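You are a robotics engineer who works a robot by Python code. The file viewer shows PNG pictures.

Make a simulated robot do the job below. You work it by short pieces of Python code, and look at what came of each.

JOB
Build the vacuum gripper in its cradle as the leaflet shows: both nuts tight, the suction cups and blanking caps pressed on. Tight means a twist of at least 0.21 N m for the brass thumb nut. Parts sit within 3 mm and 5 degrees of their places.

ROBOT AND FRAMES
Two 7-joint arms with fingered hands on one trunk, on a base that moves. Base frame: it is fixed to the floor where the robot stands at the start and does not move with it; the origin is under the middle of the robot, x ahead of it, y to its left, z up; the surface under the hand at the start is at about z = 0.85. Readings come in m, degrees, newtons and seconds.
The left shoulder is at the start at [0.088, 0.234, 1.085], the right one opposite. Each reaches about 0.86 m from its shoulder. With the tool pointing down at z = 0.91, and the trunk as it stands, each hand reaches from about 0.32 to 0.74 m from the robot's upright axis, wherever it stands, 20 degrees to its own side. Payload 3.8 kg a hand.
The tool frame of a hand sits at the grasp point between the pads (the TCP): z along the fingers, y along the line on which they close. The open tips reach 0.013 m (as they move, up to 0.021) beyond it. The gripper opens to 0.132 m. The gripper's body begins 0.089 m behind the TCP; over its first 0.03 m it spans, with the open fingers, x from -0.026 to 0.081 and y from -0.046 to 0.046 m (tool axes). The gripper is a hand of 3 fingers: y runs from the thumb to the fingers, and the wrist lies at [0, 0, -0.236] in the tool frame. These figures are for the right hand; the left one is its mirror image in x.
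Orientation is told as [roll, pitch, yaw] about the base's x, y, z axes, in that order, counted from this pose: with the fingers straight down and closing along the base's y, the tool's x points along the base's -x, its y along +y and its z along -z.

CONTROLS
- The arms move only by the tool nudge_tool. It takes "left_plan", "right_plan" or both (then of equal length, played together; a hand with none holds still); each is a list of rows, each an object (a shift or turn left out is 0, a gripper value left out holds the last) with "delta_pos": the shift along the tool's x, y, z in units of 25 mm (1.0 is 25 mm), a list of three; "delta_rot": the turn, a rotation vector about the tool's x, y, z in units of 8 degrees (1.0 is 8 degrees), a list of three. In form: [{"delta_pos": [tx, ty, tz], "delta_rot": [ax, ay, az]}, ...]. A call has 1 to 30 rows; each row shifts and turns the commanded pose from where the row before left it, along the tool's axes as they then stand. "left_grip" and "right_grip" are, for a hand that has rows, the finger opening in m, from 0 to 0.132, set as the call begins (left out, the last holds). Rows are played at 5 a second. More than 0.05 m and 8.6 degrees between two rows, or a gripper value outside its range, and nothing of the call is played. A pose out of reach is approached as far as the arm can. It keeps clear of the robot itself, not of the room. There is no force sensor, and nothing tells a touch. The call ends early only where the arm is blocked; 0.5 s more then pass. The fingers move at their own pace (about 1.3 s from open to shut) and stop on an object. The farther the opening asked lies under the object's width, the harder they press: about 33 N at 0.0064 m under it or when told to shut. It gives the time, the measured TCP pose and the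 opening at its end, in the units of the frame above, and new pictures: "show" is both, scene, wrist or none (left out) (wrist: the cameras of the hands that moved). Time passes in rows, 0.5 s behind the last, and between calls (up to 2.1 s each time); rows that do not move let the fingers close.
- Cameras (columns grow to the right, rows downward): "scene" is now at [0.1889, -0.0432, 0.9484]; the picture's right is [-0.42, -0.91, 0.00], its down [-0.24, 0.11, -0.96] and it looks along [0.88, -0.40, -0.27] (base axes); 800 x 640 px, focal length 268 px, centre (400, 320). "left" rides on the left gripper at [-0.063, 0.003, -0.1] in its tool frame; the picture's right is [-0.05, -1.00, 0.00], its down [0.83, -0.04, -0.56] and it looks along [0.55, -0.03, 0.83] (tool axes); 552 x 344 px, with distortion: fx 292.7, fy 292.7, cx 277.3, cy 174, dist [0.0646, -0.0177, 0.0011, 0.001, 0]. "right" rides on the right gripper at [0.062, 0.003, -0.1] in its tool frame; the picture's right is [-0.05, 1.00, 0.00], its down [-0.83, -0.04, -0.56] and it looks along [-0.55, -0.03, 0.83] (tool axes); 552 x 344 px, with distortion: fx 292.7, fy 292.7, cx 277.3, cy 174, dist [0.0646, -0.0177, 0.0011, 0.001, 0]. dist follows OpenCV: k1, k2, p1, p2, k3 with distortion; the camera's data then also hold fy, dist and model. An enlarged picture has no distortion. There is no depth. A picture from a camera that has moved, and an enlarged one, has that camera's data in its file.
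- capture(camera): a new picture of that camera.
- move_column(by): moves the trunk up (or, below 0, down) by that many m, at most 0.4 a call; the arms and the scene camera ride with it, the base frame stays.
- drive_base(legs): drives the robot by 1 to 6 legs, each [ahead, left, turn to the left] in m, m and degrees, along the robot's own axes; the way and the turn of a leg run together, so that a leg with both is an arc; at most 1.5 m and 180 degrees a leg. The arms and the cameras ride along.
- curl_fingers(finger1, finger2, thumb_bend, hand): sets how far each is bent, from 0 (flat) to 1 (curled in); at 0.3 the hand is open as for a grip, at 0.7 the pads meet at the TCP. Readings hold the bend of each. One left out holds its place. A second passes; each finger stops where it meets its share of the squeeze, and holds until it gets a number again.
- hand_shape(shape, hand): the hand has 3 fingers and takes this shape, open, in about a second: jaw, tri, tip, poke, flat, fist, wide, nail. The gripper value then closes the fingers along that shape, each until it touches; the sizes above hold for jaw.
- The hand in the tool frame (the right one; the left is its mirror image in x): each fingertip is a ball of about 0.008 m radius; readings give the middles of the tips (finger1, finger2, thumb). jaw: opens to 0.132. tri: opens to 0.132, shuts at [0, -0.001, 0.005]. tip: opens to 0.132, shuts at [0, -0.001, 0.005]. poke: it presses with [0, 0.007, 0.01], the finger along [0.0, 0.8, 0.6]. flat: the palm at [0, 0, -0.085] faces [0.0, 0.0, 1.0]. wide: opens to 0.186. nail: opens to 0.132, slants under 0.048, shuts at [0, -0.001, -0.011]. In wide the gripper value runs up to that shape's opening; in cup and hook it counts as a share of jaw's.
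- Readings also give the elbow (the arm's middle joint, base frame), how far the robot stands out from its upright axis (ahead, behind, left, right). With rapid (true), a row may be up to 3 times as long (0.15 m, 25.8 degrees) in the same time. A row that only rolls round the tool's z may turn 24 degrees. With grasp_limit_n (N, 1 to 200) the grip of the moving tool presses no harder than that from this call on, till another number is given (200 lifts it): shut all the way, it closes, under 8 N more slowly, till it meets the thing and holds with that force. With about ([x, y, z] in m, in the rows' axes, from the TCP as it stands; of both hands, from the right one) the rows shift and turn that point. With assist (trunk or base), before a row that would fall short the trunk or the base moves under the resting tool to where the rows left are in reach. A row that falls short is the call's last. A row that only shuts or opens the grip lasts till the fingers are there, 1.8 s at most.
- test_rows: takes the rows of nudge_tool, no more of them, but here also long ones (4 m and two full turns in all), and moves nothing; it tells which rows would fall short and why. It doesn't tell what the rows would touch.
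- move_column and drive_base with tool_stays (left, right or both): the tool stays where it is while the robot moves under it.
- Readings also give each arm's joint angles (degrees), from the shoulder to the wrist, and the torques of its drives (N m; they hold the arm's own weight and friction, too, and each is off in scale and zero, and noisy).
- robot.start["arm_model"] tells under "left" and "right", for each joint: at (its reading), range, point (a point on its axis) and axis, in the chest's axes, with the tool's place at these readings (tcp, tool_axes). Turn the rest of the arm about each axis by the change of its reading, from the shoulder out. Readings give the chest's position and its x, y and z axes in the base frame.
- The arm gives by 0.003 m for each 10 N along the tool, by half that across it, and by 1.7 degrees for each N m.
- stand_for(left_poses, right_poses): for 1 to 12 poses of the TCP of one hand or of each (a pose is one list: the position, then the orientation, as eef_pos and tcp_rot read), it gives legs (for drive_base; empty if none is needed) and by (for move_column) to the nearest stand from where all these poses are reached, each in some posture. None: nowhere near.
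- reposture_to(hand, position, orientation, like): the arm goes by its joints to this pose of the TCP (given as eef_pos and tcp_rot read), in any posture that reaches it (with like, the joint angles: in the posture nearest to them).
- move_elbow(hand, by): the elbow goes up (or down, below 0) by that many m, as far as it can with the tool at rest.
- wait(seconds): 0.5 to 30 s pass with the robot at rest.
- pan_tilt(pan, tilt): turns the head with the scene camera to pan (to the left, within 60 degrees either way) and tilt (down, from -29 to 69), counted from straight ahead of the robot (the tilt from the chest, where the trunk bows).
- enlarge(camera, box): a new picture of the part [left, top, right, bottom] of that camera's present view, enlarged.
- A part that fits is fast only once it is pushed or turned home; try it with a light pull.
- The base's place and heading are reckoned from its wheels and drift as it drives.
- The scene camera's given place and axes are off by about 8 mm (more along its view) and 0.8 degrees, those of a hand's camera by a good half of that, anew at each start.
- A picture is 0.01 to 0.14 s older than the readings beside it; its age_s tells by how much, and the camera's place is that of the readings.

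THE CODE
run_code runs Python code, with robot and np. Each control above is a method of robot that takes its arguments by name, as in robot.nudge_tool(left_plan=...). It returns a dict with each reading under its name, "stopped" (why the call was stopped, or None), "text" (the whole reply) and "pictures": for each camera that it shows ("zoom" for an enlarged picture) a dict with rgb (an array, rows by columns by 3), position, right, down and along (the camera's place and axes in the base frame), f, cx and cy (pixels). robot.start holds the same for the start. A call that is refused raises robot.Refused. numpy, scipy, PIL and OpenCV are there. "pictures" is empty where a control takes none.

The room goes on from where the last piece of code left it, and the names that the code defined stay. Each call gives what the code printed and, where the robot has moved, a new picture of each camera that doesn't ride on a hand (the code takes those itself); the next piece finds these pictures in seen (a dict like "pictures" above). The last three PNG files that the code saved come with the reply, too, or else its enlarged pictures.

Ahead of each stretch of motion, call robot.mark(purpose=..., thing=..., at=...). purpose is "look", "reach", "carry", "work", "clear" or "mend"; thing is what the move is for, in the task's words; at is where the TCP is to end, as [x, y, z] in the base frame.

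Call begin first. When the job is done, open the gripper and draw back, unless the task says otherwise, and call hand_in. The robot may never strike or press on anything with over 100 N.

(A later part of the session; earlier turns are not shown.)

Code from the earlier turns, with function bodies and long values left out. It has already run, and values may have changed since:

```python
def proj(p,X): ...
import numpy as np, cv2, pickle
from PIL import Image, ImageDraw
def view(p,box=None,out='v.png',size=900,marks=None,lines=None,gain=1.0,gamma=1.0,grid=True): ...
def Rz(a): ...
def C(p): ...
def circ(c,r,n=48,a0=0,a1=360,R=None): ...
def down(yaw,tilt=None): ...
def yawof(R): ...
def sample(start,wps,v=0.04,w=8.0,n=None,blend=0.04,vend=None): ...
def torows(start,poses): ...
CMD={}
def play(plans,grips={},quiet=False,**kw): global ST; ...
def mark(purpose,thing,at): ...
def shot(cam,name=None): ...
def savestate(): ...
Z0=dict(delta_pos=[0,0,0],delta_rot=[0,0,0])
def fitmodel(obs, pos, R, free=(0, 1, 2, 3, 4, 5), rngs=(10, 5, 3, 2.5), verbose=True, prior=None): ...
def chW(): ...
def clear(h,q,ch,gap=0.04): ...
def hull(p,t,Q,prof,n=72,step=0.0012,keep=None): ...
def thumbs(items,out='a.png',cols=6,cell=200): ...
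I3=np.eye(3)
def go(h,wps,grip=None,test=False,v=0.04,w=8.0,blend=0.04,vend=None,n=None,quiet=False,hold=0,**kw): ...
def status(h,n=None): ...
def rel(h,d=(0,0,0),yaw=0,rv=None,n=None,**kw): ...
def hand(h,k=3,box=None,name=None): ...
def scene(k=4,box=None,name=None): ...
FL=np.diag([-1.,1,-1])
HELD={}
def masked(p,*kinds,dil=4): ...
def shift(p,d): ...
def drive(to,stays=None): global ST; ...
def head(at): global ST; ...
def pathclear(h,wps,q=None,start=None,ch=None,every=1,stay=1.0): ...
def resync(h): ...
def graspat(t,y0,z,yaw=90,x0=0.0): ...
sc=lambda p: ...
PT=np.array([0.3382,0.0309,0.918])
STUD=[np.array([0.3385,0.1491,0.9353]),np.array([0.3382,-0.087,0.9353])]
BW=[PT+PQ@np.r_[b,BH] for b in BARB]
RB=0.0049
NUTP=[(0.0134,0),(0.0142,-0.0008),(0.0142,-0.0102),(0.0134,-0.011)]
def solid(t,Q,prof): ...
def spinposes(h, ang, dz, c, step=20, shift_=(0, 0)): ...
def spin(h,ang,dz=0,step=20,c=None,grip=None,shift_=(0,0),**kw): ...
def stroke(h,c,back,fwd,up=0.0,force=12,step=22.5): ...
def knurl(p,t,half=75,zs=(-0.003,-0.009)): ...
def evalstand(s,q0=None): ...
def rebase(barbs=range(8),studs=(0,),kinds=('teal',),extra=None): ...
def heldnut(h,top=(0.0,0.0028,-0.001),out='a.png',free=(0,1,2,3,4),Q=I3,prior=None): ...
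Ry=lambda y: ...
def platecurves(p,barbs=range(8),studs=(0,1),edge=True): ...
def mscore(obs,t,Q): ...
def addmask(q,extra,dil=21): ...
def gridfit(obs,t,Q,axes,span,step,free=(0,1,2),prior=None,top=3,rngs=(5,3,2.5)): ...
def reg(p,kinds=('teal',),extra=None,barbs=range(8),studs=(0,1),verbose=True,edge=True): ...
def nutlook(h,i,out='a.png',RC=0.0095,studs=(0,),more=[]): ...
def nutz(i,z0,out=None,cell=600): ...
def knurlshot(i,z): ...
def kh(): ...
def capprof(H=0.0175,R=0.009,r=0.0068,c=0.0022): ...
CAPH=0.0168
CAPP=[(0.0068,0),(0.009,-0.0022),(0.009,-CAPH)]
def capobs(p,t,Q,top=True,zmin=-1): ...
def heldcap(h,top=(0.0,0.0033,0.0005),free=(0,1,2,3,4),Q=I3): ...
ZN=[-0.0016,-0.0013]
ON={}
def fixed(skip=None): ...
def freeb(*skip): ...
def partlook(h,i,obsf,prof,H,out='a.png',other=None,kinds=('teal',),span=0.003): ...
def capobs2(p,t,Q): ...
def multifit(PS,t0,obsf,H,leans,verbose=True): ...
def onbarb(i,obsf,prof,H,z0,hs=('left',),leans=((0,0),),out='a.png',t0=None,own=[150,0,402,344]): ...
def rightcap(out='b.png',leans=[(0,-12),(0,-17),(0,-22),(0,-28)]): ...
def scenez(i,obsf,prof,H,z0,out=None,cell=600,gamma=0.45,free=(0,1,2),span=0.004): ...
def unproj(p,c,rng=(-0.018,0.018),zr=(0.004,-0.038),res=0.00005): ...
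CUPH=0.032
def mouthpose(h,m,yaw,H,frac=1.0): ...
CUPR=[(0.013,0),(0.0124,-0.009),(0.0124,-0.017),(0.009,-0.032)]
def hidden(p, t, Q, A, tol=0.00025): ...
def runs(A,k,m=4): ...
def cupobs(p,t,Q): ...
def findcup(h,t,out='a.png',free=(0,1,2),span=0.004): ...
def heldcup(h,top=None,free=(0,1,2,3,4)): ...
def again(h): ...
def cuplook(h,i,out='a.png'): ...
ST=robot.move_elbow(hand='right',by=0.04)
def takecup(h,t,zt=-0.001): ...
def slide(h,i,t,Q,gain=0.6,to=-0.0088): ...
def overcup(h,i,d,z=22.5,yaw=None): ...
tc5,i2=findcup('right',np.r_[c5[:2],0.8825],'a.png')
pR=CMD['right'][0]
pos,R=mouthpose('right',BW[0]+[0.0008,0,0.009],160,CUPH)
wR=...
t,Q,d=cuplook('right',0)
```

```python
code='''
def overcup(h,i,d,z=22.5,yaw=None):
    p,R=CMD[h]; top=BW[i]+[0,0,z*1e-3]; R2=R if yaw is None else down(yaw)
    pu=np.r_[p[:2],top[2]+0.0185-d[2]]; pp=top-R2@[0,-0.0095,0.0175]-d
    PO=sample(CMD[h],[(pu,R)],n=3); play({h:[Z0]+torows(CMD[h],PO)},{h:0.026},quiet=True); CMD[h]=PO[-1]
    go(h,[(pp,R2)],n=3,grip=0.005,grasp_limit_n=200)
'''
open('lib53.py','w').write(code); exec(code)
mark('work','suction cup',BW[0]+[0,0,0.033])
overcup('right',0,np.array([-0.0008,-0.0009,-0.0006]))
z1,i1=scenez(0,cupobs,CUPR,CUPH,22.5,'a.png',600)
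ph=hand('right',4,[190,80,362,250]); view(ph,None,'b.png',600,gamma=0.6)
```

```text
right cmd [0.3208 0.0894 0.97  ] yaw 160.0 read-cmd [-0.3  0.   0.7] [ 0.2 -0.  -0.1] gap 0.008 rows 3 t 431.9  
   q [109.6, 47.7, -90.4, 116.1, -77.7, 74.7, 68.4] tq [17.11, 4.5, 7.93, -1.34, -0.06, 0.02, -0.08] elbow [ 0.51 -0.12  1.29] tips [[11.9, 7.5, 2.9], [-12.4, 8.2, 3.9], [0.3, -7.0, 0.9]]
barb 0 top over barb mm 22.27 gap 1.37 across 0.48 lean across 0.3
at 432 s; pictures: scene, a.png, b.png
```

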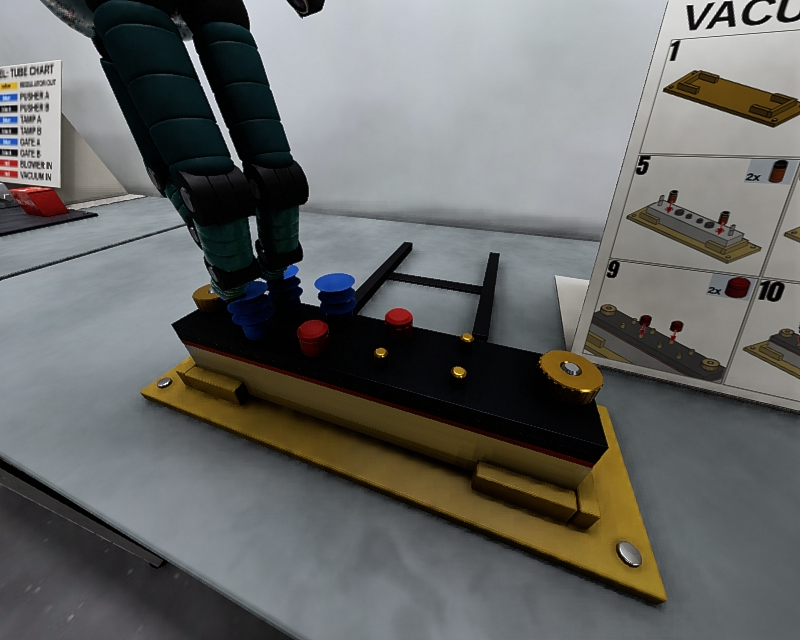

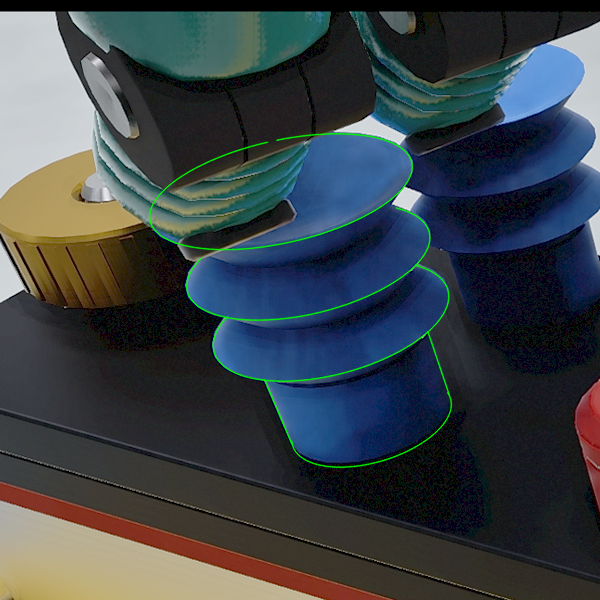

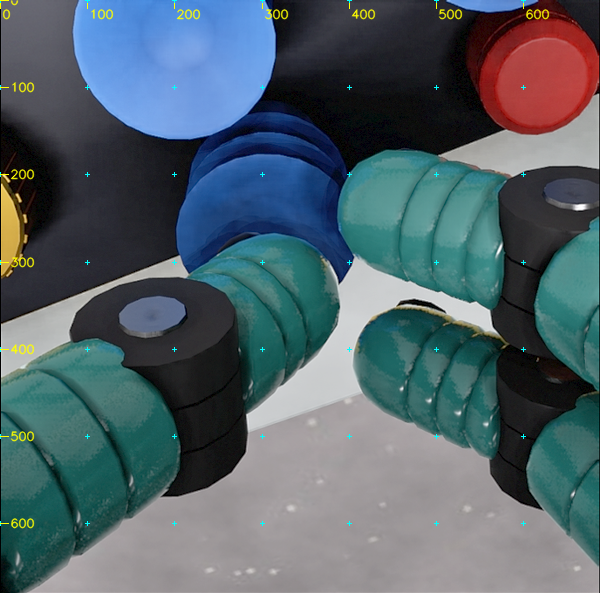

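```python
R=CMD['right'][1]; p=CMD['right'][0]
go('right',[(p+R@[0,-0.0025,0.005],R,0.003),(p+R@[0,-0.0025,0.016],R)],n=6)
z1,i1=scenez(0,cupobs,CUPR,CUPH,21.5,'a.png',600)
```

```text
right cmd [0.3217 0.0913 0.9539] yaw 160.0 read-cmd [-0.3  1.9  8.1] [ 1.1 -0.1 -0.4] gap 0.0059 rows 6 t 433.6  
   q [108.7, 47.2, -90.9, 115.7, -79.6, 73.8, 68.8] tq [7.45, -0.12, 0.8, 0.71, 0.72, -0.13, -0.02] elbow [ 0.52 -0.11  1.28] tips [[12.1, 10.2, 5.1], [-12.4, 9.1, 5.1], [0.0, -9.1, 2.0]]
barb 0 top over barb mm 20.96 gap 0.06 across 0.45 lean across 0.2
at 434 s; pictures: scene, a.png
```

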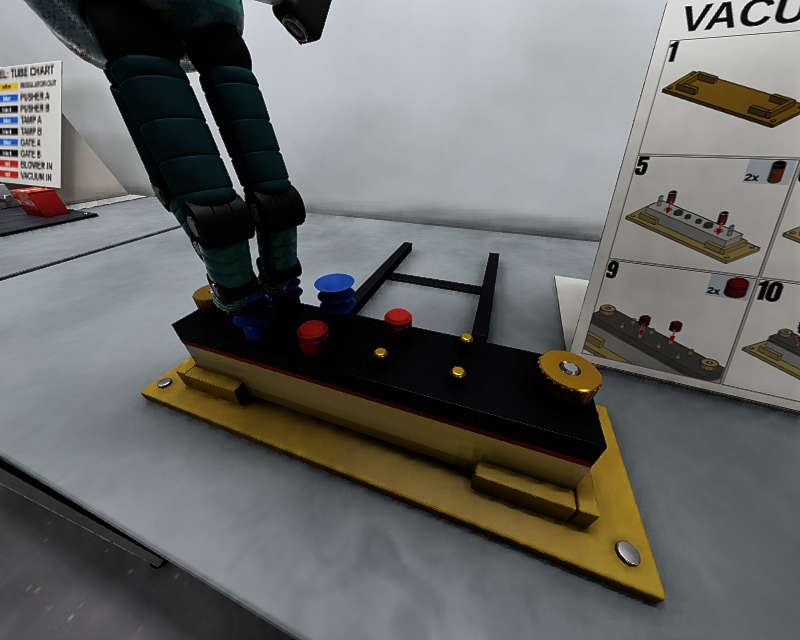

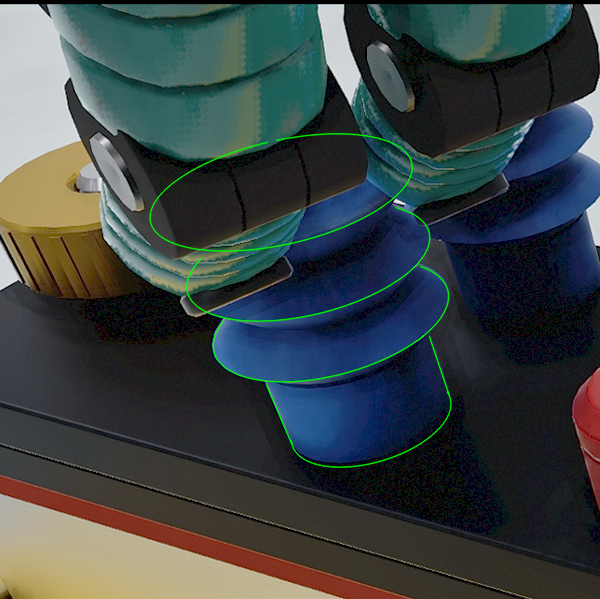

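```python
pR=CMD['right'][0]; tg=np.r_[pR[:2]+[0.012,-0.012],1.03]
mark('clear','suction cup',tg)
go('right',[(pR+[0,0,0.04],None,0.02),(tg,down(185))])
ON[0]=(BW[0]+[0,0,0.021],CUPR)
ims=[scenez(i,cupobs,CUPR,CUPH,21.1,None,400)[1] for i in (0,4,5)]; thumbs(ims,'b.png',cell=400); savestate()
CU={1:np.array([0.2597,-0.2592,0.8825]),2:np.array([0.2953,-0.419,0.8825]),3:np.array([0.313,-0.496,0.8825])}
mark('reach','suction cup',CU[1])
drive((0.02,0.10,-25)); print(ST['text'].split('\n')[-2:])
head([0.36,-0.04,0.9]); resync('right'); resync('left')
rebase(barbs=freeb(),studs=(),extra=fixed())
```

```text
right cmd [0.3337 0.0793 1.03  ] yaw -175.0 read-cmd [ 0.2 -0.3  1.1] [-0.1 -0.2  0. ] gap 0.0054 rows 7 t 435.5  
   q [111.9, 53.7, -84.0, 117.5, -72.6, 80.5, 40.7] tq [17.01, 4.28, 8.4, -1.74, 0.05, 0.12, 0.0] elbow [ 0.53 -0.14  1.31] tips [[12.0, 9.6, 4.6], [-12.4, 9.1, 5.1], [0.0, -11.6, 4.1]]
barb 0 top over barb mm 21.0 gap 0.1 across 0.48 lean across 0.3
barb 4 top over barb mm 21.35 gap 0.45 across 0.38 lean across 0.4
barb 5 top over barb mm 21.2 gap 0.3 across 0.22 lean across 0.4
base [  0.0255   0.0922 -25.3917] wanted (0.02, 0.1, -25)
left cmd [0.4865 0.1419 1.04  ] yaw 34.1 read-cmd [-3.4  0.1 -1.6] [ 0.1 -0.1 -0.1] gap 0.0593 rows None t 439.1  
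   q [96.4, 78.8, -73.1, 117.2, -75.2, 89.2, 29.2] tq [10.89, 3.98, 6.95, -1.91, -0.13, 0.09, 0.07] elbow [0.43 0.43 1.27] tips [[-12.1, 37.8, 4.6], [11.3, 37.8, 5.5], [0.1, -39.2, 4.1]]
right cmd [ 0.3172 -0.1312  1.03  ] yaw 109.1 read-cmd [-3.3  3.5  1. ] [-0.1  0.1 -0.3] gap 0.0054 rows None t 439.1  
   q [111.9, 53.6, -84.0, 117.5, -72.6, 80.5, 40.7] tq [16.96, 3.8, 7.53, -1.55, -0.05, 0.05, -0.01] elbow [ 0.14 -0.37  1.31] tips [[12.0, 9.6, 4.6], [-12.4, 9.1, 5.1], [0.0, -11.6, 4.1]]
['chest axes: [[0.6428, -0.7503, -0.1547], [0.7594, 0.6506, -0.0001], [0.1007, -0.1174, 0.988]]', 'head pan, tilt: [-29.9, 34.7]']
head [5.5, 37.0]
pose [0.3357 0.0256 0.918 ] rot [ 0.   0.  -0.8] res [-0.9, None, 0.9, -0.9, -0.5, -0.5, -0.2, -0.3] inl 0.62
drift [ 0.006   0.0032 24.7115] base [  0.0271   0.0932 -24.5885]
at 441 s; pictures: scene, b.png, a.png
```

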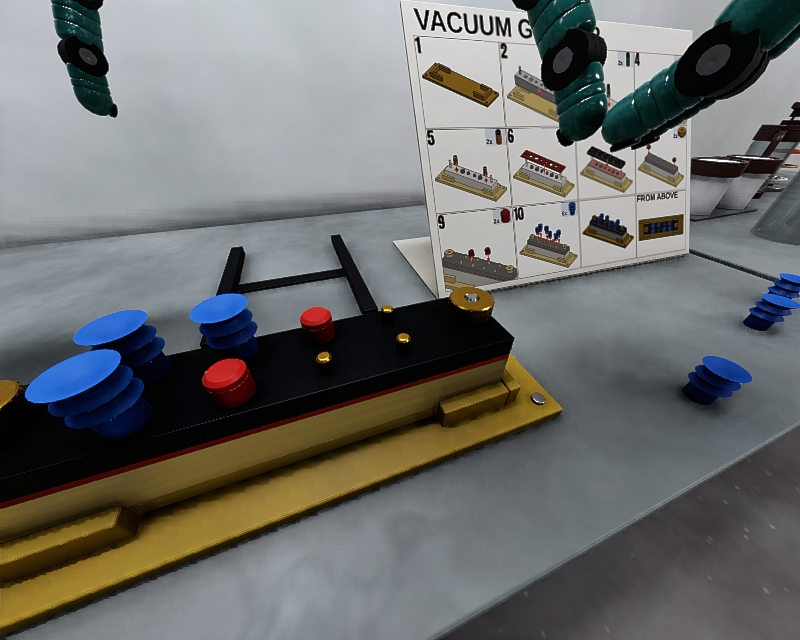

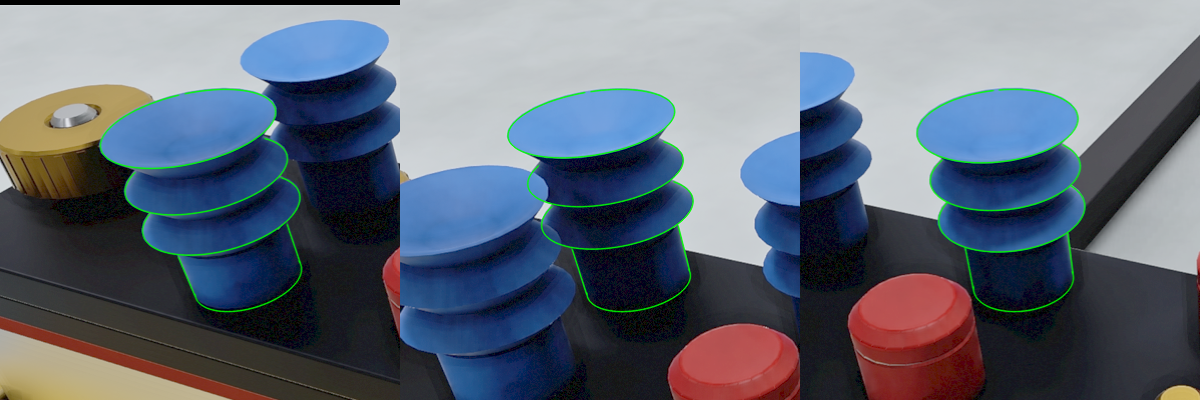

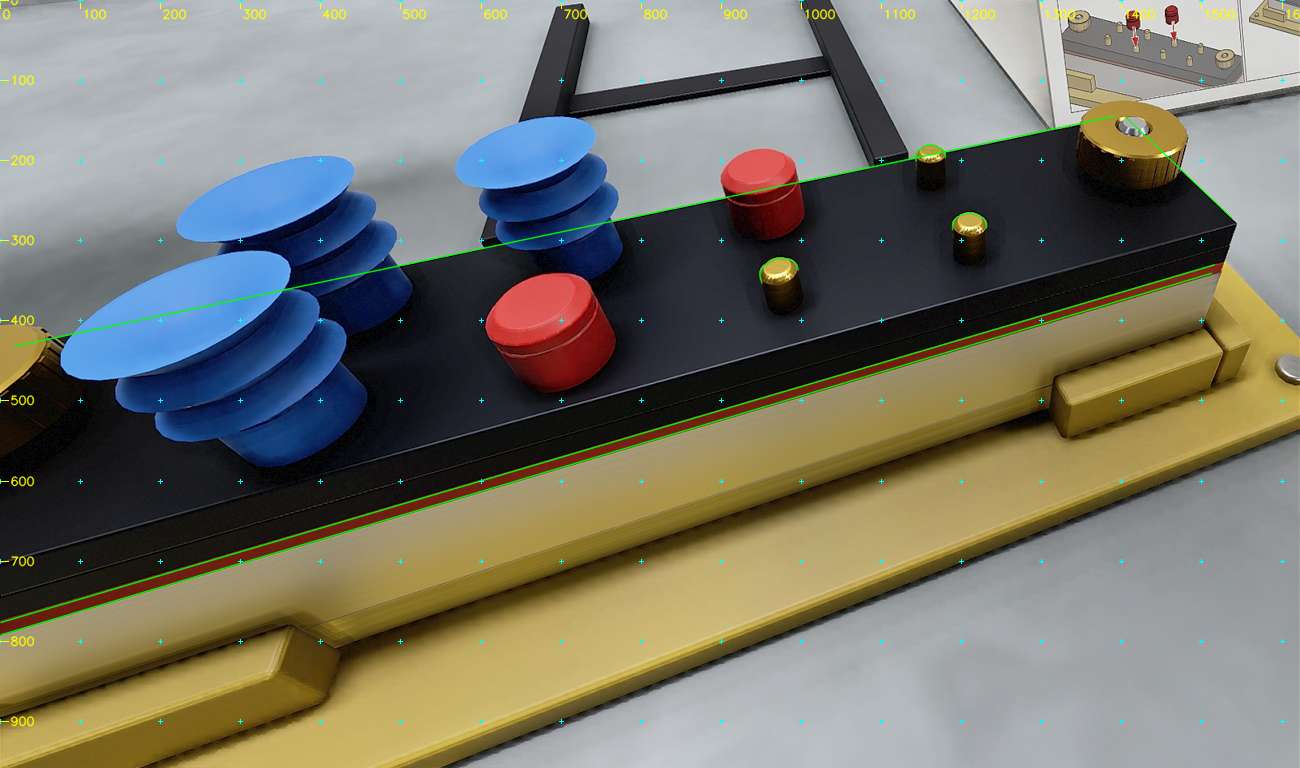

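```python
code='''
def seated(p):
    c=[]
    for k,(t,pf) in ON.items():
        if pf is CUPR: c.append((circ(t,0.0129,72),'blue'))
        else: c+=[(t+k_,'red') for k_ in hull(p,t,I3,CAPP,step=0.0008)]+[(circ(t,0.0068,36),'rgb')]
    for j in (0,1):
        t=STUD[j]+[0,0,ZN[j]]; c+=[(circ(t,RB,24),'rgb')]+[(t+k_,'yellow') for k_ in hull(p,t,I3,NUTP,keep=lambda A:A[:,2]>-0.002)]
    return [k for k in c if np.all((k[0]-p['position'])@p['along']>0.03)]
def regobs(p,kinds,extra,barbs,studs,dil):
    fx=fixed(); held=[e for e in (extra or []) if not any(e.shape==f.shape and np.allclose(e,f) for f in fx)]
    q=addmask(masked(p,*kinds),extra,dil); q2=addmask(masked(p,*kinds),held,dil)
    return [(q,)+c for c in platecurves(p,barbs,studs)]+[(q2,)+c for c in seated(p)]
def reg(p,kinds=('teal',),extra=None,barbs=range(8),studs=(0,1),verbose=True,edge=True):
    obs=regobs(p,kinds,extra,barbs,studs,21)
    t,_=gridfit(obs,np.zeros(3),I3,(p['right'],p['down']),0.003,0.0004,prior=[.001]*6)
    t,_=fitmodel(obs,t,I3,free=(0,1,2),rngs=(2.5,),verbose=verbose)
    return masked(shift(p,-t),'teal')
def sceneW(k,box,extra=None,barbs=range(8),studs=(0,1),kinds=('teal',),verbose=False):
    p0=C(shot('scene')); A=proj(p0,PT+np.array([[a,b,c] for a in(-.03,.03) for b in(-.14,.14) for c in(-.015,.035)]))
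    bx=[max(0,A[:,0].min()-10),max(0,A[:,1].min()-10),min(800,A[:,0].max()+10),min(640,A[:,1].max()+10)]
    w=scene(3,bx); c0=w['position']; obs=[(o[0],o[1]-c0,o[2]) for o in regobs(w,kinds,extra,barbs,studs,13)]
    t,Q=fitmodel(obs,c0,I3,rngs=(8,4,2.5),prior=[.0004]*3+[.001]*3,verbose=verbose)
    p=dict(scene(k,box)); p['position']=c0+Q.T@(p['position']-t)
    for kk in ('right','down','along'): p[kk]=Q.T@p[kk]
    if verbose: print('scene moved',((p['position']-c0)*1e3).round(2))
    return p
'''
open('lib54.py','w').write(code); exec(code)
b=sceneW(6,[560,180,700,290],extra=fixed(),barbs=freeb(),studs=(),verbose=True); view(b,None,'a.png',1000,gamma=0.8,grid=False)
b=sceneW(4,[660,250,800,420],extra=fixed(),barbs=freeb(),studs=()); L=[]
for k in (1,2,3):
    t,_=gridfit(cupobs(b,CU[k],I3)[:1],CU[k],I3,(np.array([1.,0,0]),np.array([0,1.,0])),0.008,0.001,free=(0,1)); print(k,t,(t-CU[k])*1e3); L+=[proj(b,t+o[1]) for o in cupobs(b,t,I3)]
    if k<3: CU[k]=t
view(b,None,'b.png',800,lines=L,gamma=0.7)
for i in (0,4,5): scenez(i,cupobs,CUPR,CUPH,21.1)
for i in (1,6): scenez(i,capobs2,CAPP,CAPH,6.2)
```

```text
pose [0.2176 0.0057 1.0292] rot [ 0.06  0.05 -0.09] res [-1.4, None, 0.6, -1.3, -1.5, 0.1, -0.0, 0.3, -0.1, 0.8, 0.5, -0.0, 0.5, 0.3, 0.7, None, -1.3, -0.5, -0.5] inl 0.68
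scene moved [ 0.22 -0.13 -0.55]
1 [ 0.2605 -0.2599  0.8825] [ 0.7895 -0.6754  0.    ]
2 [ 0.2961 -0.42    0.8825] [ 0.814  -1.0205  0.    ]
3 [ 0.3141 -0.4976  0.8825] [ 1.0732 -1.56    0.    ]
barb 0 top over barb mm 20.5 gap -0.4 across 0.06 lean across 0.2
barb 4 top over barb mm 20.95 gap 0.05 across 0.16 lean across 0.4
barb 5 top over barb mm 20.92 gap 0.02 across 0.04 lean across 0.2
barb 1 top over barb mm 6.28 gap 0.58 across -0.04 lean across 0.1
barb 6 top over barb mm 6.16 gap 0.46 across 0.05 lean across 0.2
at 441 s; pictures: a.png, b.png
```

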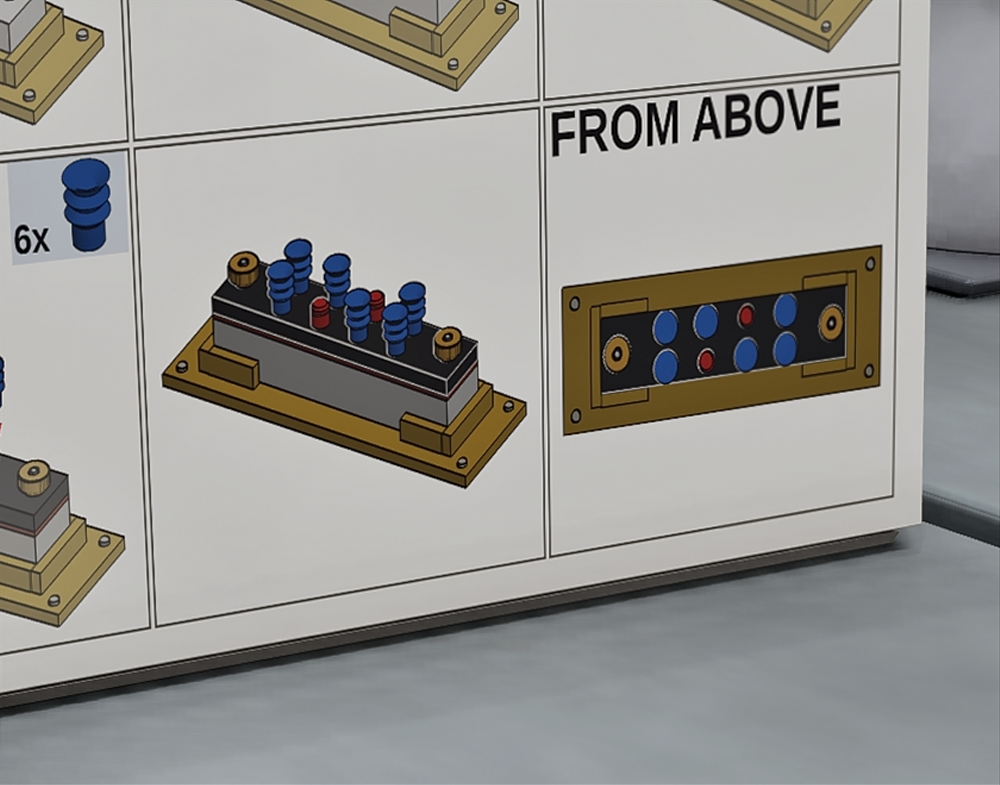

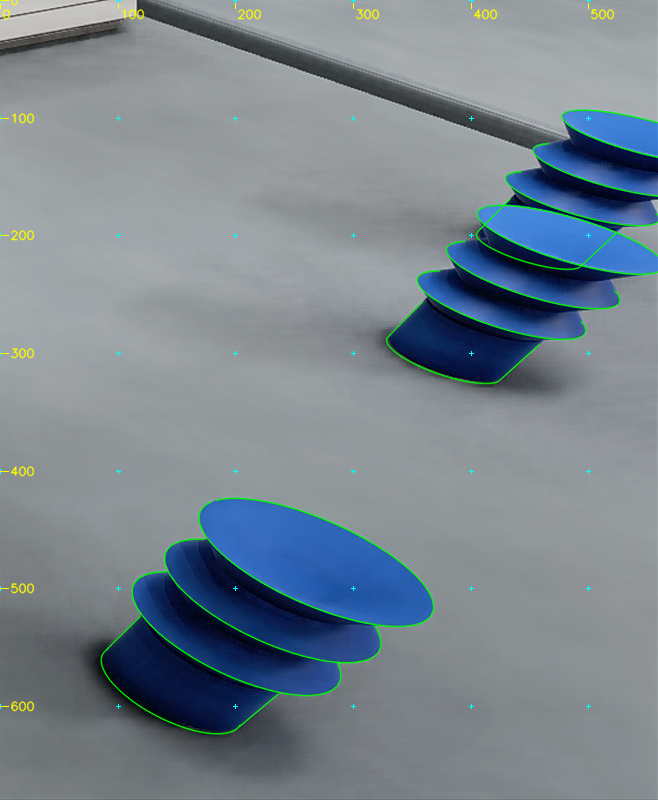

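```python
gR=graspat(CU[1],0.0028,0.8825+0.03,yaw=160)
wR=[(gR+[0.01,0.02,0.06],down(150),0.04),(gR,down(160))]
go('right',wR+[(gR+[0,0,0.1],down(170)),(BW[2]+[0,0,0.09],down(200)),(BW[2]+[0,0,0.02],down(200)),(BW[2]+[0.004,-0.01,0.02],down(200))],test=True)
mark('reach','suction cup',CU[1])
go('right',wR,grip=0.038,grasp_limit_n=12)
tc,i2=findcup('right',CU[1],'a.png')
```

```text
20 rows: every row is in reach
right cmd [ 0.2614 -0.2572  0.9125] yaw 160.0 read-cmd [-1.6 -2.1  1.6] [ 0.2 -0.1  0. ] gap 0.0378 rows 10 t 443.0  
   q [91.7, 74.4, -88.9, 126.0, -90.1, 72.2, -24.2] tq [14.67, 5.68, 8.24, -0.34, -0.01, -0.01, -0.09] elbow [ 0.04 -0.44  1.24] tips [[11.8, 26.7, 6.1], [-11.9, 26.7, 5.2], [0.4, -28.0, 4.0]]
pose [ 0.2619 -0.2597  0.8825] rot [0. 0. 0.] res [-0.1, 0.1, 0.2, -1.5] inl 0.85
in tool [ 1.31  2.15 30.04]
at 443 s; pictures: scene, a.png
```

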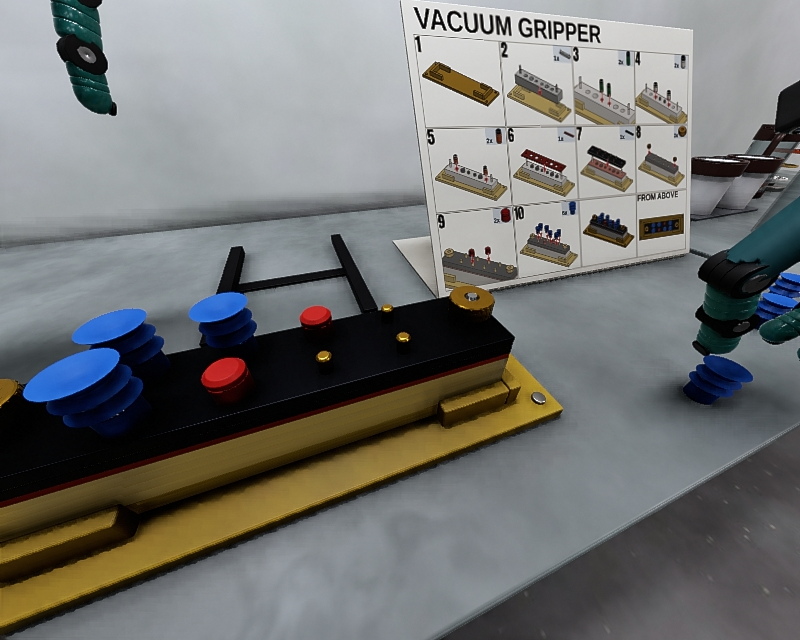

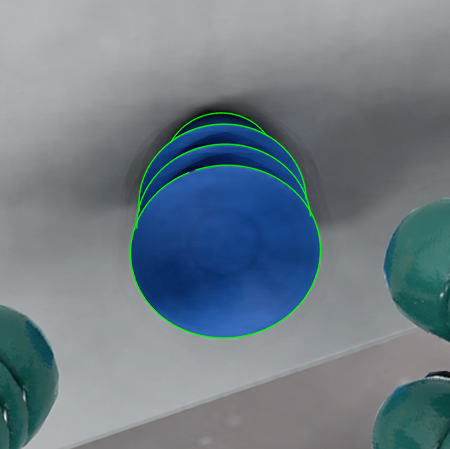

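```python
i0=takecup('right',tc,zt=-0.0003)
Image.fromarray(i0).save('b.png')
def carrycup(i,yaw,bias,hover=0.006,via=(0.335,-0.12),h='right'):
    pos,R=mouthpose(h,BW[i]+np.r_[bias[:2],hover+bias[2]],yaw,CUPH); pR=CMD[h][0]; y0=yawof(CMD[h][1]); dy=(yaw-y0+180)%360-180
    w=[(np.r_[pR[:2],1.0],down(y0+0.2*dy),0.05),([via[0],via[1],1.015],down(y0+0.75*dy),0.06),(np.r_[pos[:2],1.012],R,0.022),(pos,R)]
    go(h,w,test=True); mark('carry','suction cup',pos-[0,0,hover+0.009]); go(h,w)
    heldcup(h,again(h)); return cuplook(h,i)
lean=np.degrees(np.linalg.norm((FL@HELD['right'][1])[:2,2]))
if lean<4 and ST['right_finger_gap']>0.015: t,Q,d=carrycup(2,200,[0.0005,0.0003,0])
```

```text
right cmd [ 0.2625 -0.257   0.8822] yaw 160.0 read-cmd [ 1.5 -1.5  0.2] [ 0.3  0.1 -0.1] gap 0.0378 rows 5 t 444.3  
   q [88.3, 72.0, -90.3, 124.3, -94.3, 69.9, -23.4] tq [14.35, 6.17, 7.78, -0.16, -0.1, -0.05, -0.06] elbow [ 0.05 -0.44  1.22] tips [[11.8, 26.7, 6.1], [-11.9, 26.7, 5.2], [0.4, -28.0, 4.0]]
right cmd [ 0.2625 -0.257   0.8822] yaw 160.0 read-cmd [ 1.3 -1.6  0.4] [ 0.1  0.1 -0.1] gap 0.0198 rows None t 445.6  
   q [88.3, 72.1, -90.2, 124.4, -94.3, 70.0, -23.4] tq [14.96, 5.51, 7.71, -0.41, -0.05, -0.03, -0.02] elbow [ 0.05 -0.44  1.22] tips [[12.2, 16.8, 4.4], [-12.0, 17.0, 5.0], [-0.9, -17.8, 3.3]]
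right cup in hand mm [0.69 3.11 0.98] lean [-0.9  0.8] score 5.93
14 rows: every row is in reach
right cmd [0.3233 0.0124 0.9661] yaw -160.0 read-cmd [-0.1 -1.3 -0.1] [-0.1  0.1  0.3] gap 0.0178 rows 14 t 448.8  
   q [108.9, 28.9, -83.6, 112.5, -82.7, 77.7, -30.1] tq [16.98, 5.46, 8.07, -1.03, -0.15, -0.07, -0.05] elbow [ 0.24 -0.27  1.26] tips [[12.2, 16.8, 4.4], [-11.5, 16.7, 6.5], [0.0, -16.6, 4.1]]
right cup in hand mm [0.53 3.41 0.54] lean [0.2 1.2] score 7.32
hand off aim [-1.21 -0.33 -1.66]
top-barb: hand [-0.46 -0.27 35.9 ] scene [-0.76 -0.36 35.75] both [-0.62 -0.34 35.63] MOUTH [0.05 0.13 3.64] lean [-1.19 -0.84]
at 449 s; pictures: scene, b.png, a.png
```

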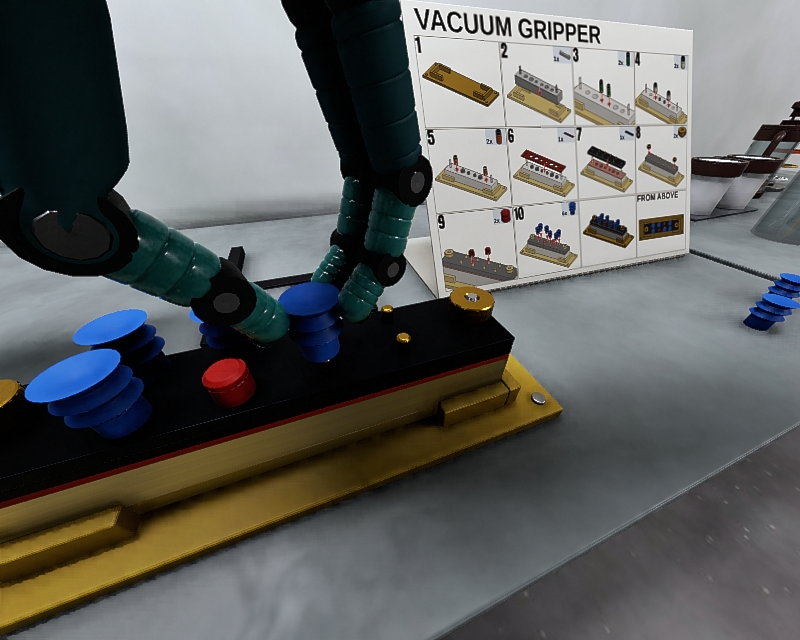

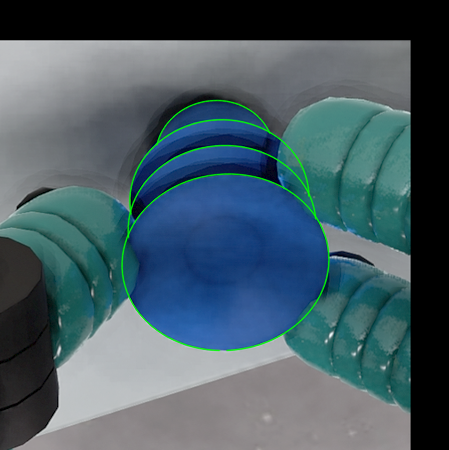

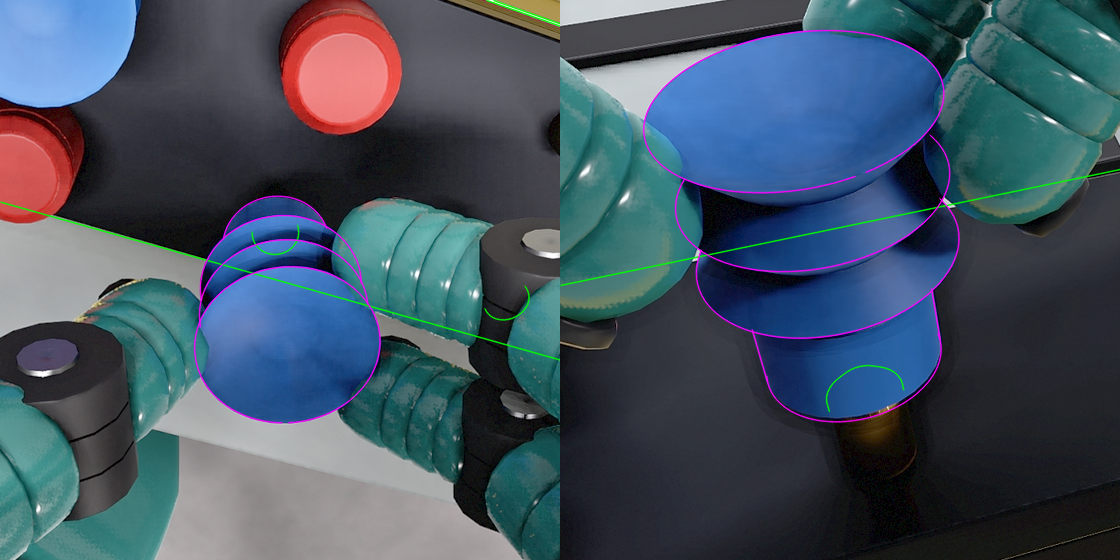

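```python
code='''
def presscup(h,i,d,z=22.5):
    p,R=CMD[h]; top=BW[i]+[0,0,z*1e-3]; R2=down(yawof(R)); mark('work','suction cup',BW[i]+[0,0,0.033])
    pu=np.r_[p[:2],top[2]+0.0185-d[2]]; pp=top-R2@[0,-0.008,0.0175]-d; pe=np.r_[pp[:2],BW[i][2]+0.021+0.0119-0.0062-d[2]]
    PO=sample(CMD[h],[(pu,R)],n=3); play({h:[Z0]+torows(CMD[h],PO)},{h:0.026},quiet=True); CMD[h]=PO[-1]
    z0,i0=scenez(i,cupobs,CUPR,CUPH,z,None,450)
    if not 21.3<z0<24: print('not as expected'); Image.fromarray(i0).save('b.png'); return None
    PO=sample(CMD[h],[(pp,R2)],n=3); PO+=sample(PO[-1],[(pe,R2)],n=6)
    play({h:torows(CMD[h],PO)},{h:0.005},quiet=True,grasp_limit_n=200); CMD[h]=PO[-1]; status(h)
    z1,i1=scenez(i,cupobs,CUPR,CUPH,21.3,None,450); thumbs([i0,i1],'b.png',cell=450); return z1
'''
open('lib55.py','w').write(code); exec(code)
d0=d.copy(); z,d=slide('right',2,t,Q,to=-0.009)
if 21<z<24.5: z1=presscup('right',2,np.r_[d0[:2]*0.8,-0.001])
```

```text
right cmd [0.3232 0.0123 0.9534] yaw -160.0 read-cmd [ 0.6 -0.2 -0. ] [-0.1  0.1  0.3] gap 0.0153 rows 7 t 450.7  
   q [107.9, 28.3, -84.5, 112.2, -84.2, 76.9, -30.0] tq [16.94, 5.95, 7.95, -1.34, -0.31, 0.08, -0.04] elbow [ 0.24 -0.27  1.25] tips [[13.1, 16.1, 5.1], [-12.2, 16.3, 4.9], [0.4, -16.5, 3.0]]
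hand off aim [-0.21  0.12 -0.6 ]
top-barb: hand [ 0.09 -0.06 22.48] scene [ 0.39 -0.42 21.91] both [ 0.14 -0.08 22.23] MOUTH [ 0.03 -0.15 -9.77] lean [0.19 0.12]
barb 2 top over barb mm 22.35 gap 1.45 across -0.14 lean across 0.1
barb 2 top over barb mm 22.24 gap 1.34 across -0.14 lean across -0.0
right cmd [0.3269 0.0017 0.9568] yaw -160.0 read-cmd [ 0.3 -0.1  4.4] [0.3 0.  0.1] gap 0.0055 rows None t 454.6  
   q [107.3, 30.4, -83.4, 111.5, -82.3, 77.9, -32.7] tq [11.34, 2.17, 3.88, -0.59, -0.25, -0.43, -0.01] elbow [ 0.23 -0.28  1.26] tips [[11.8, 10.1, 5.1], [-12.2, 9.4, 4.8], [0.0, -8.0, 1.8]]
barb 2 top over barb mm 20.86 gap -0.04 across 0.01 lean across -0.0
at 455 s; pictures: scene, a.png, b.png
```

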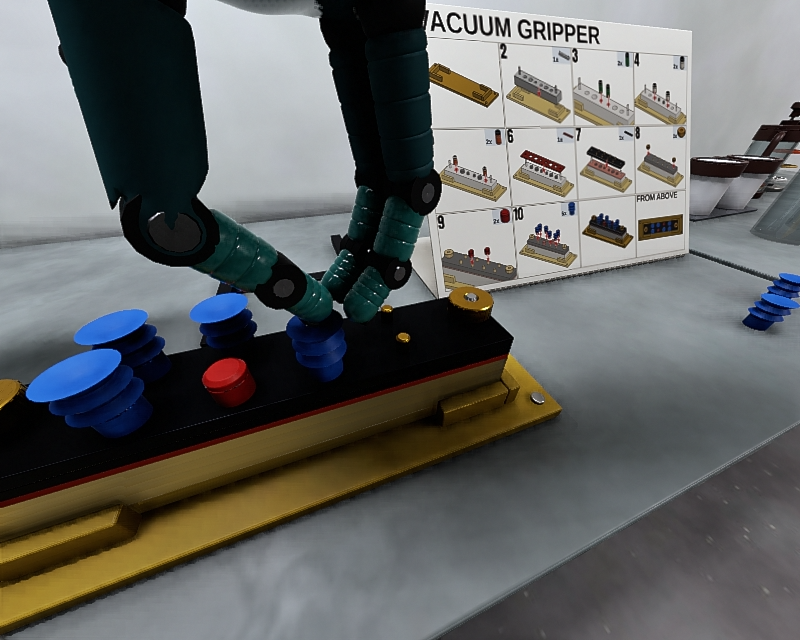

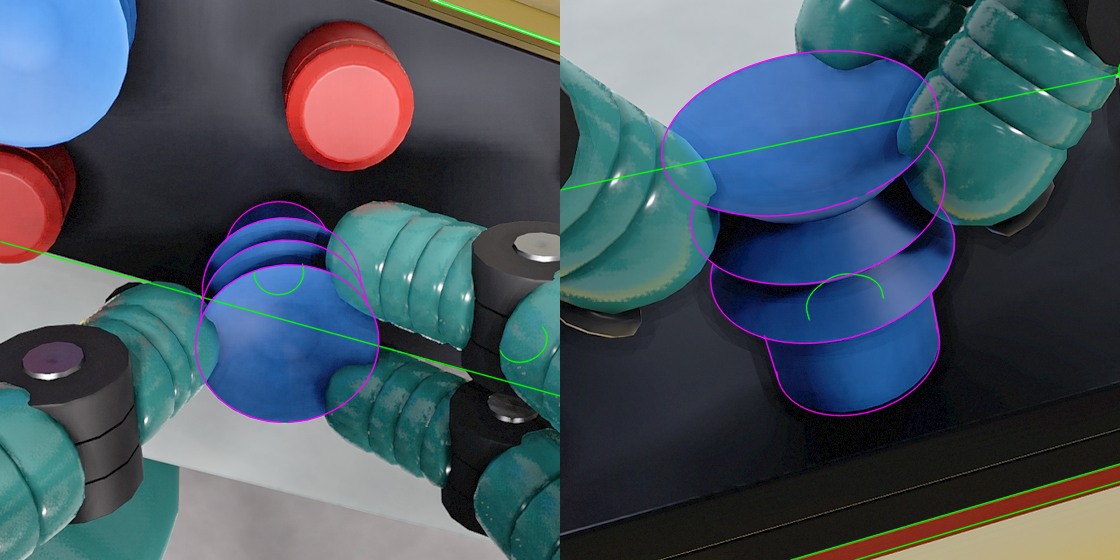

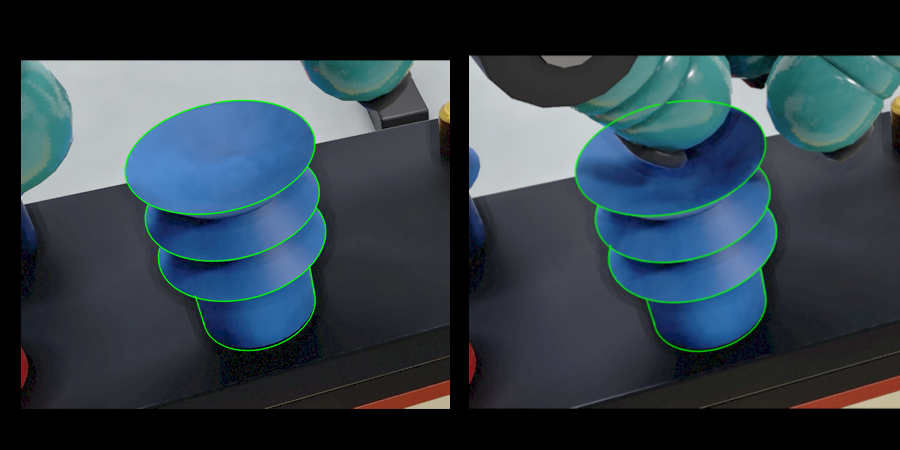

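```python
code='''
def nextcup(i,c,yaw,h='right'):
    mark('clear','suction cup',CMD[h][0]+[0,0,0.025]); rel(h,(0,0,25),n=3,quiet=True)
    z,im=scenez(i,cupobs,CUPR,CUPH,21,None,450); ON[i]=(BW[i]+[0,0,0.021],CUPR); savestate()
    if z>21.5: print('not home'); Image.fromarray(im).save('a.png'); return None
    g=graspat(c,0.0028,0.8825+0.03,yaw=yaw); p=CMD[h][0]; y0=yawof(CMD[h][1]); dy=(yaw-y0+180)%360-180
    w=[([0.345,p[1]-0.07,1.005],down(y0+0.15*dy),0.04),(g+[0.005,0.04,0.075],down(y0+0.85*dy),0.05),(g,down(yaw))]
    go(h,w,test=True); mark('reach','suction cup',c); go(h,w,grip=0.038,grasp_limit_n=12)
    t,i2=findcup(h,c,None); thumbs([im,i2],'a.png',cell=450); return t
'''
open('lib56.py','w').write(code); exec(code)
tc=nextcup(2,CU[2],115)
```

```text
barb 2 top over barb mm 20.9 gap 0.0 across -0.02 lean across -0.0
15 rows: every row is in reach
right cmd [ 0.2987 -0.4188  0.9125] yaw 115.0 read-cmd [ 0.4 -1.9 -1.4] [ 0.2  0.1 -0.1] gap 0.0376 rows 15 t 459.2  
   q [89.3, 78.6, -91.0, 97.6, -81.5, 71.3, -13.7] tq [15.44, 7.61, 8.2, -0.99, -0.11, -0.1, -0.01] elbow [ 0.01 -0.45  1.24] tips [[12.3, 26.6, 4.7], [-12.1, 27.1, 5.4], [-0.2, -28.2, 4.2]]
pose [ 0.295  -0.4191  0.8841] rot [0. 0. 0.] res [-0.1, 0.2, 0.3, -0.8] inl 0.89
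in tool [-1.3   3.43 28.45]
at 459 s; pictures: scene, a.png
```

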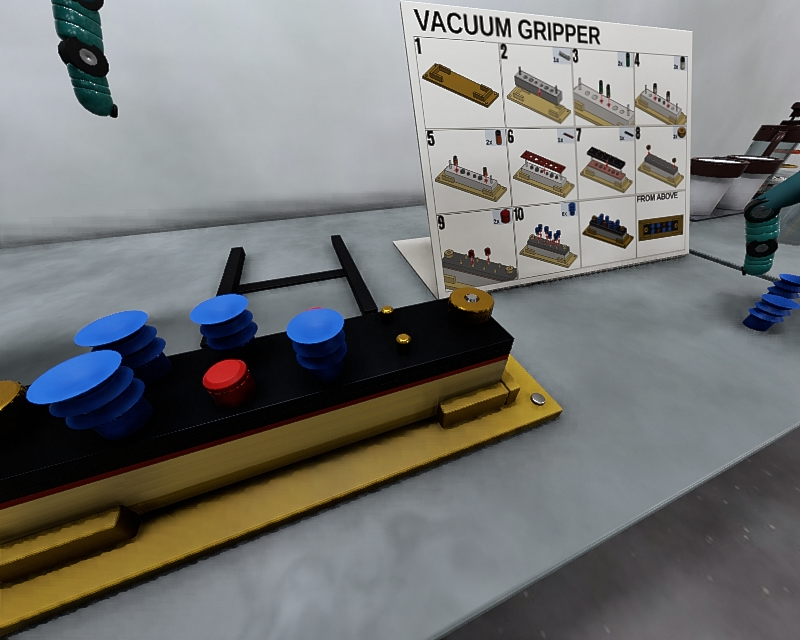

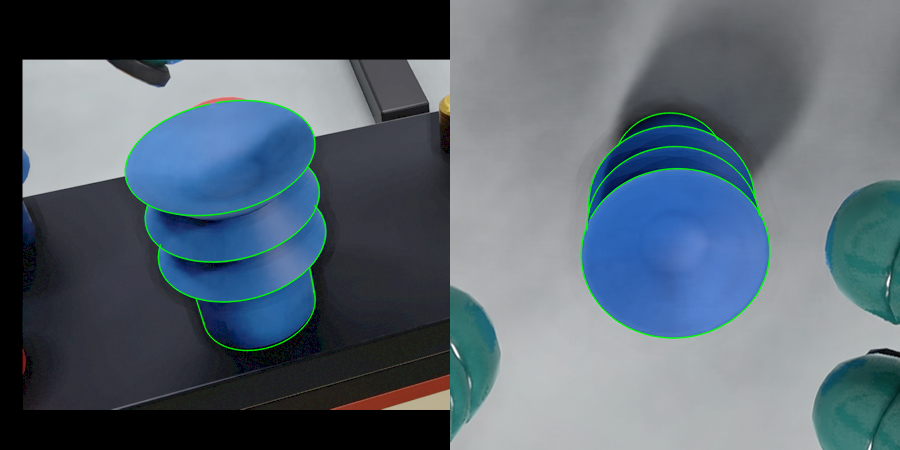

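```python
i0=takecup('right',tc,zt=-0.0003)
Image.fromarray(i0).save('b.png')
def carrycup(i,yaw,bias,hover=0.006,via=(0.335,-0.14),h='right'):
    pos,R=mouthpose(h,BW[i]+np.r_[bias[:2],hover+bias[2]],yaw,CUPH); pR=CMD[h][0]; y0=yawof(CMD[h][1]); dy=(yaw-y0+180)%360-180
    w=[(np.r_[pR[:2]+[0,0.01],0.99],down(y0+0.15*dy),0.05),([via[0],via[1],1.015],down(y0+0.8*dy),0.06),(np.r_[pos[:2],1.012],R,0.022),(pos,R)]
    PO=sample(CMD[h],w+[(pos-[0,0,0.02],R)]); k=int(np.ceil(len(PO)/30)); tx=robot.test_rows(right_plan=torows(CMD[h],PO[k-1:-1:k]+PO[-1:]))['text'].split('\n')[0]; print(tx)
    if 'every row' not in tx: return None,None,None
    mark('carry','suction cup',pos-[0,0,hover+0.009]); go(h,w)
    heldcup(h,again(h)); return cuplook(h,i)
lean=np.degrees(np.linalg.norm((FL@HELD['right'][1])[:2,2]))
if lean<4 and ST['right_finger_gap']>0.015: t,Q,d=carrycup(3,75,[0.0005,0.0003,0.001])
```

```text
right cmd [ 0.2976 -0.4179  0.8838] yaw 115.0 read-cmd [ 1.8 -1.4  1.2] [0.2 0.1 0. ] gap 0.0376 rows 5 t 460.4  
   q [88.4, 77.3, -93.9, 97.3, -82.7, 67.4, -13.2] tq [15.79, 6.54, 8.18, -1.25, -0.04, -0.02, -0.01] elbow [ 0.02 -0.45  1.23] tips [[12.3, 26.6, 4.7], [-12.1, 27.1, 5.4], [-0.2, -28.2, 4.2]]
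right cmd [ 0.2976 -0.4179  0.8838] yaw 115.0 read-cmd [ 1.7 -1.3  1.3] [ 0.2 -0.   0. ] gap 0.0182 rows None t 462.0  
   q [88.4, 77.3, -93.9, 97.3, -82.7, 67.4, -13.2] tq [16.2, 7.42, 8.3, -0.8, -0.03, -0.01, -0.02] elbow [ 0.02 -0.45  1.23] tips [[12.5, 16.1, 4.0], [-12.6, 15.8, 4.3], [0.0, -16.2, 3.0]]
right cup in hand mm [-0.23  3.09  0.04] lean [-0.1  1.2] score 6.8
every row is in reach
right cmd [ 0.3267 -0.0354  0.968 ] yaw 75.0 read-cmd [ 1.1 -0.3 -0.1] [ 0.1 -0.1  0.3] gap 0.0168 rows 16 t 465.7  
   q [112.8, 36.8, -90.8, 113.2, -76.7, 71.5, 85.9] tq [18.33, 6.41, 8.15, -1.07, -0.04, 0.04, -0.03] elbow [ 0.22 -0.3   1.29] tips [[11.4, 17.1, 4.5], [-12.6, 15.8, 4.3], [-0.1, -18.5, 3.4]]
right cup in hand mm [-0.35  2.27 -0.43] lean [-0.7 -0.9] score 6.62
hand off aim [ 0.13 -1.04 -1.07]
top-barb: hand [ 1.39 -1.03 37.4 ] scene [ 2.34 -1.39 36.38] both [ 1.38 -0.89 37.15] MOUTH [ 0.48 -0.3   5.16] lean [ 1.61 -1.06]
at 466 s; pictures: scene, b.png, a.png
```

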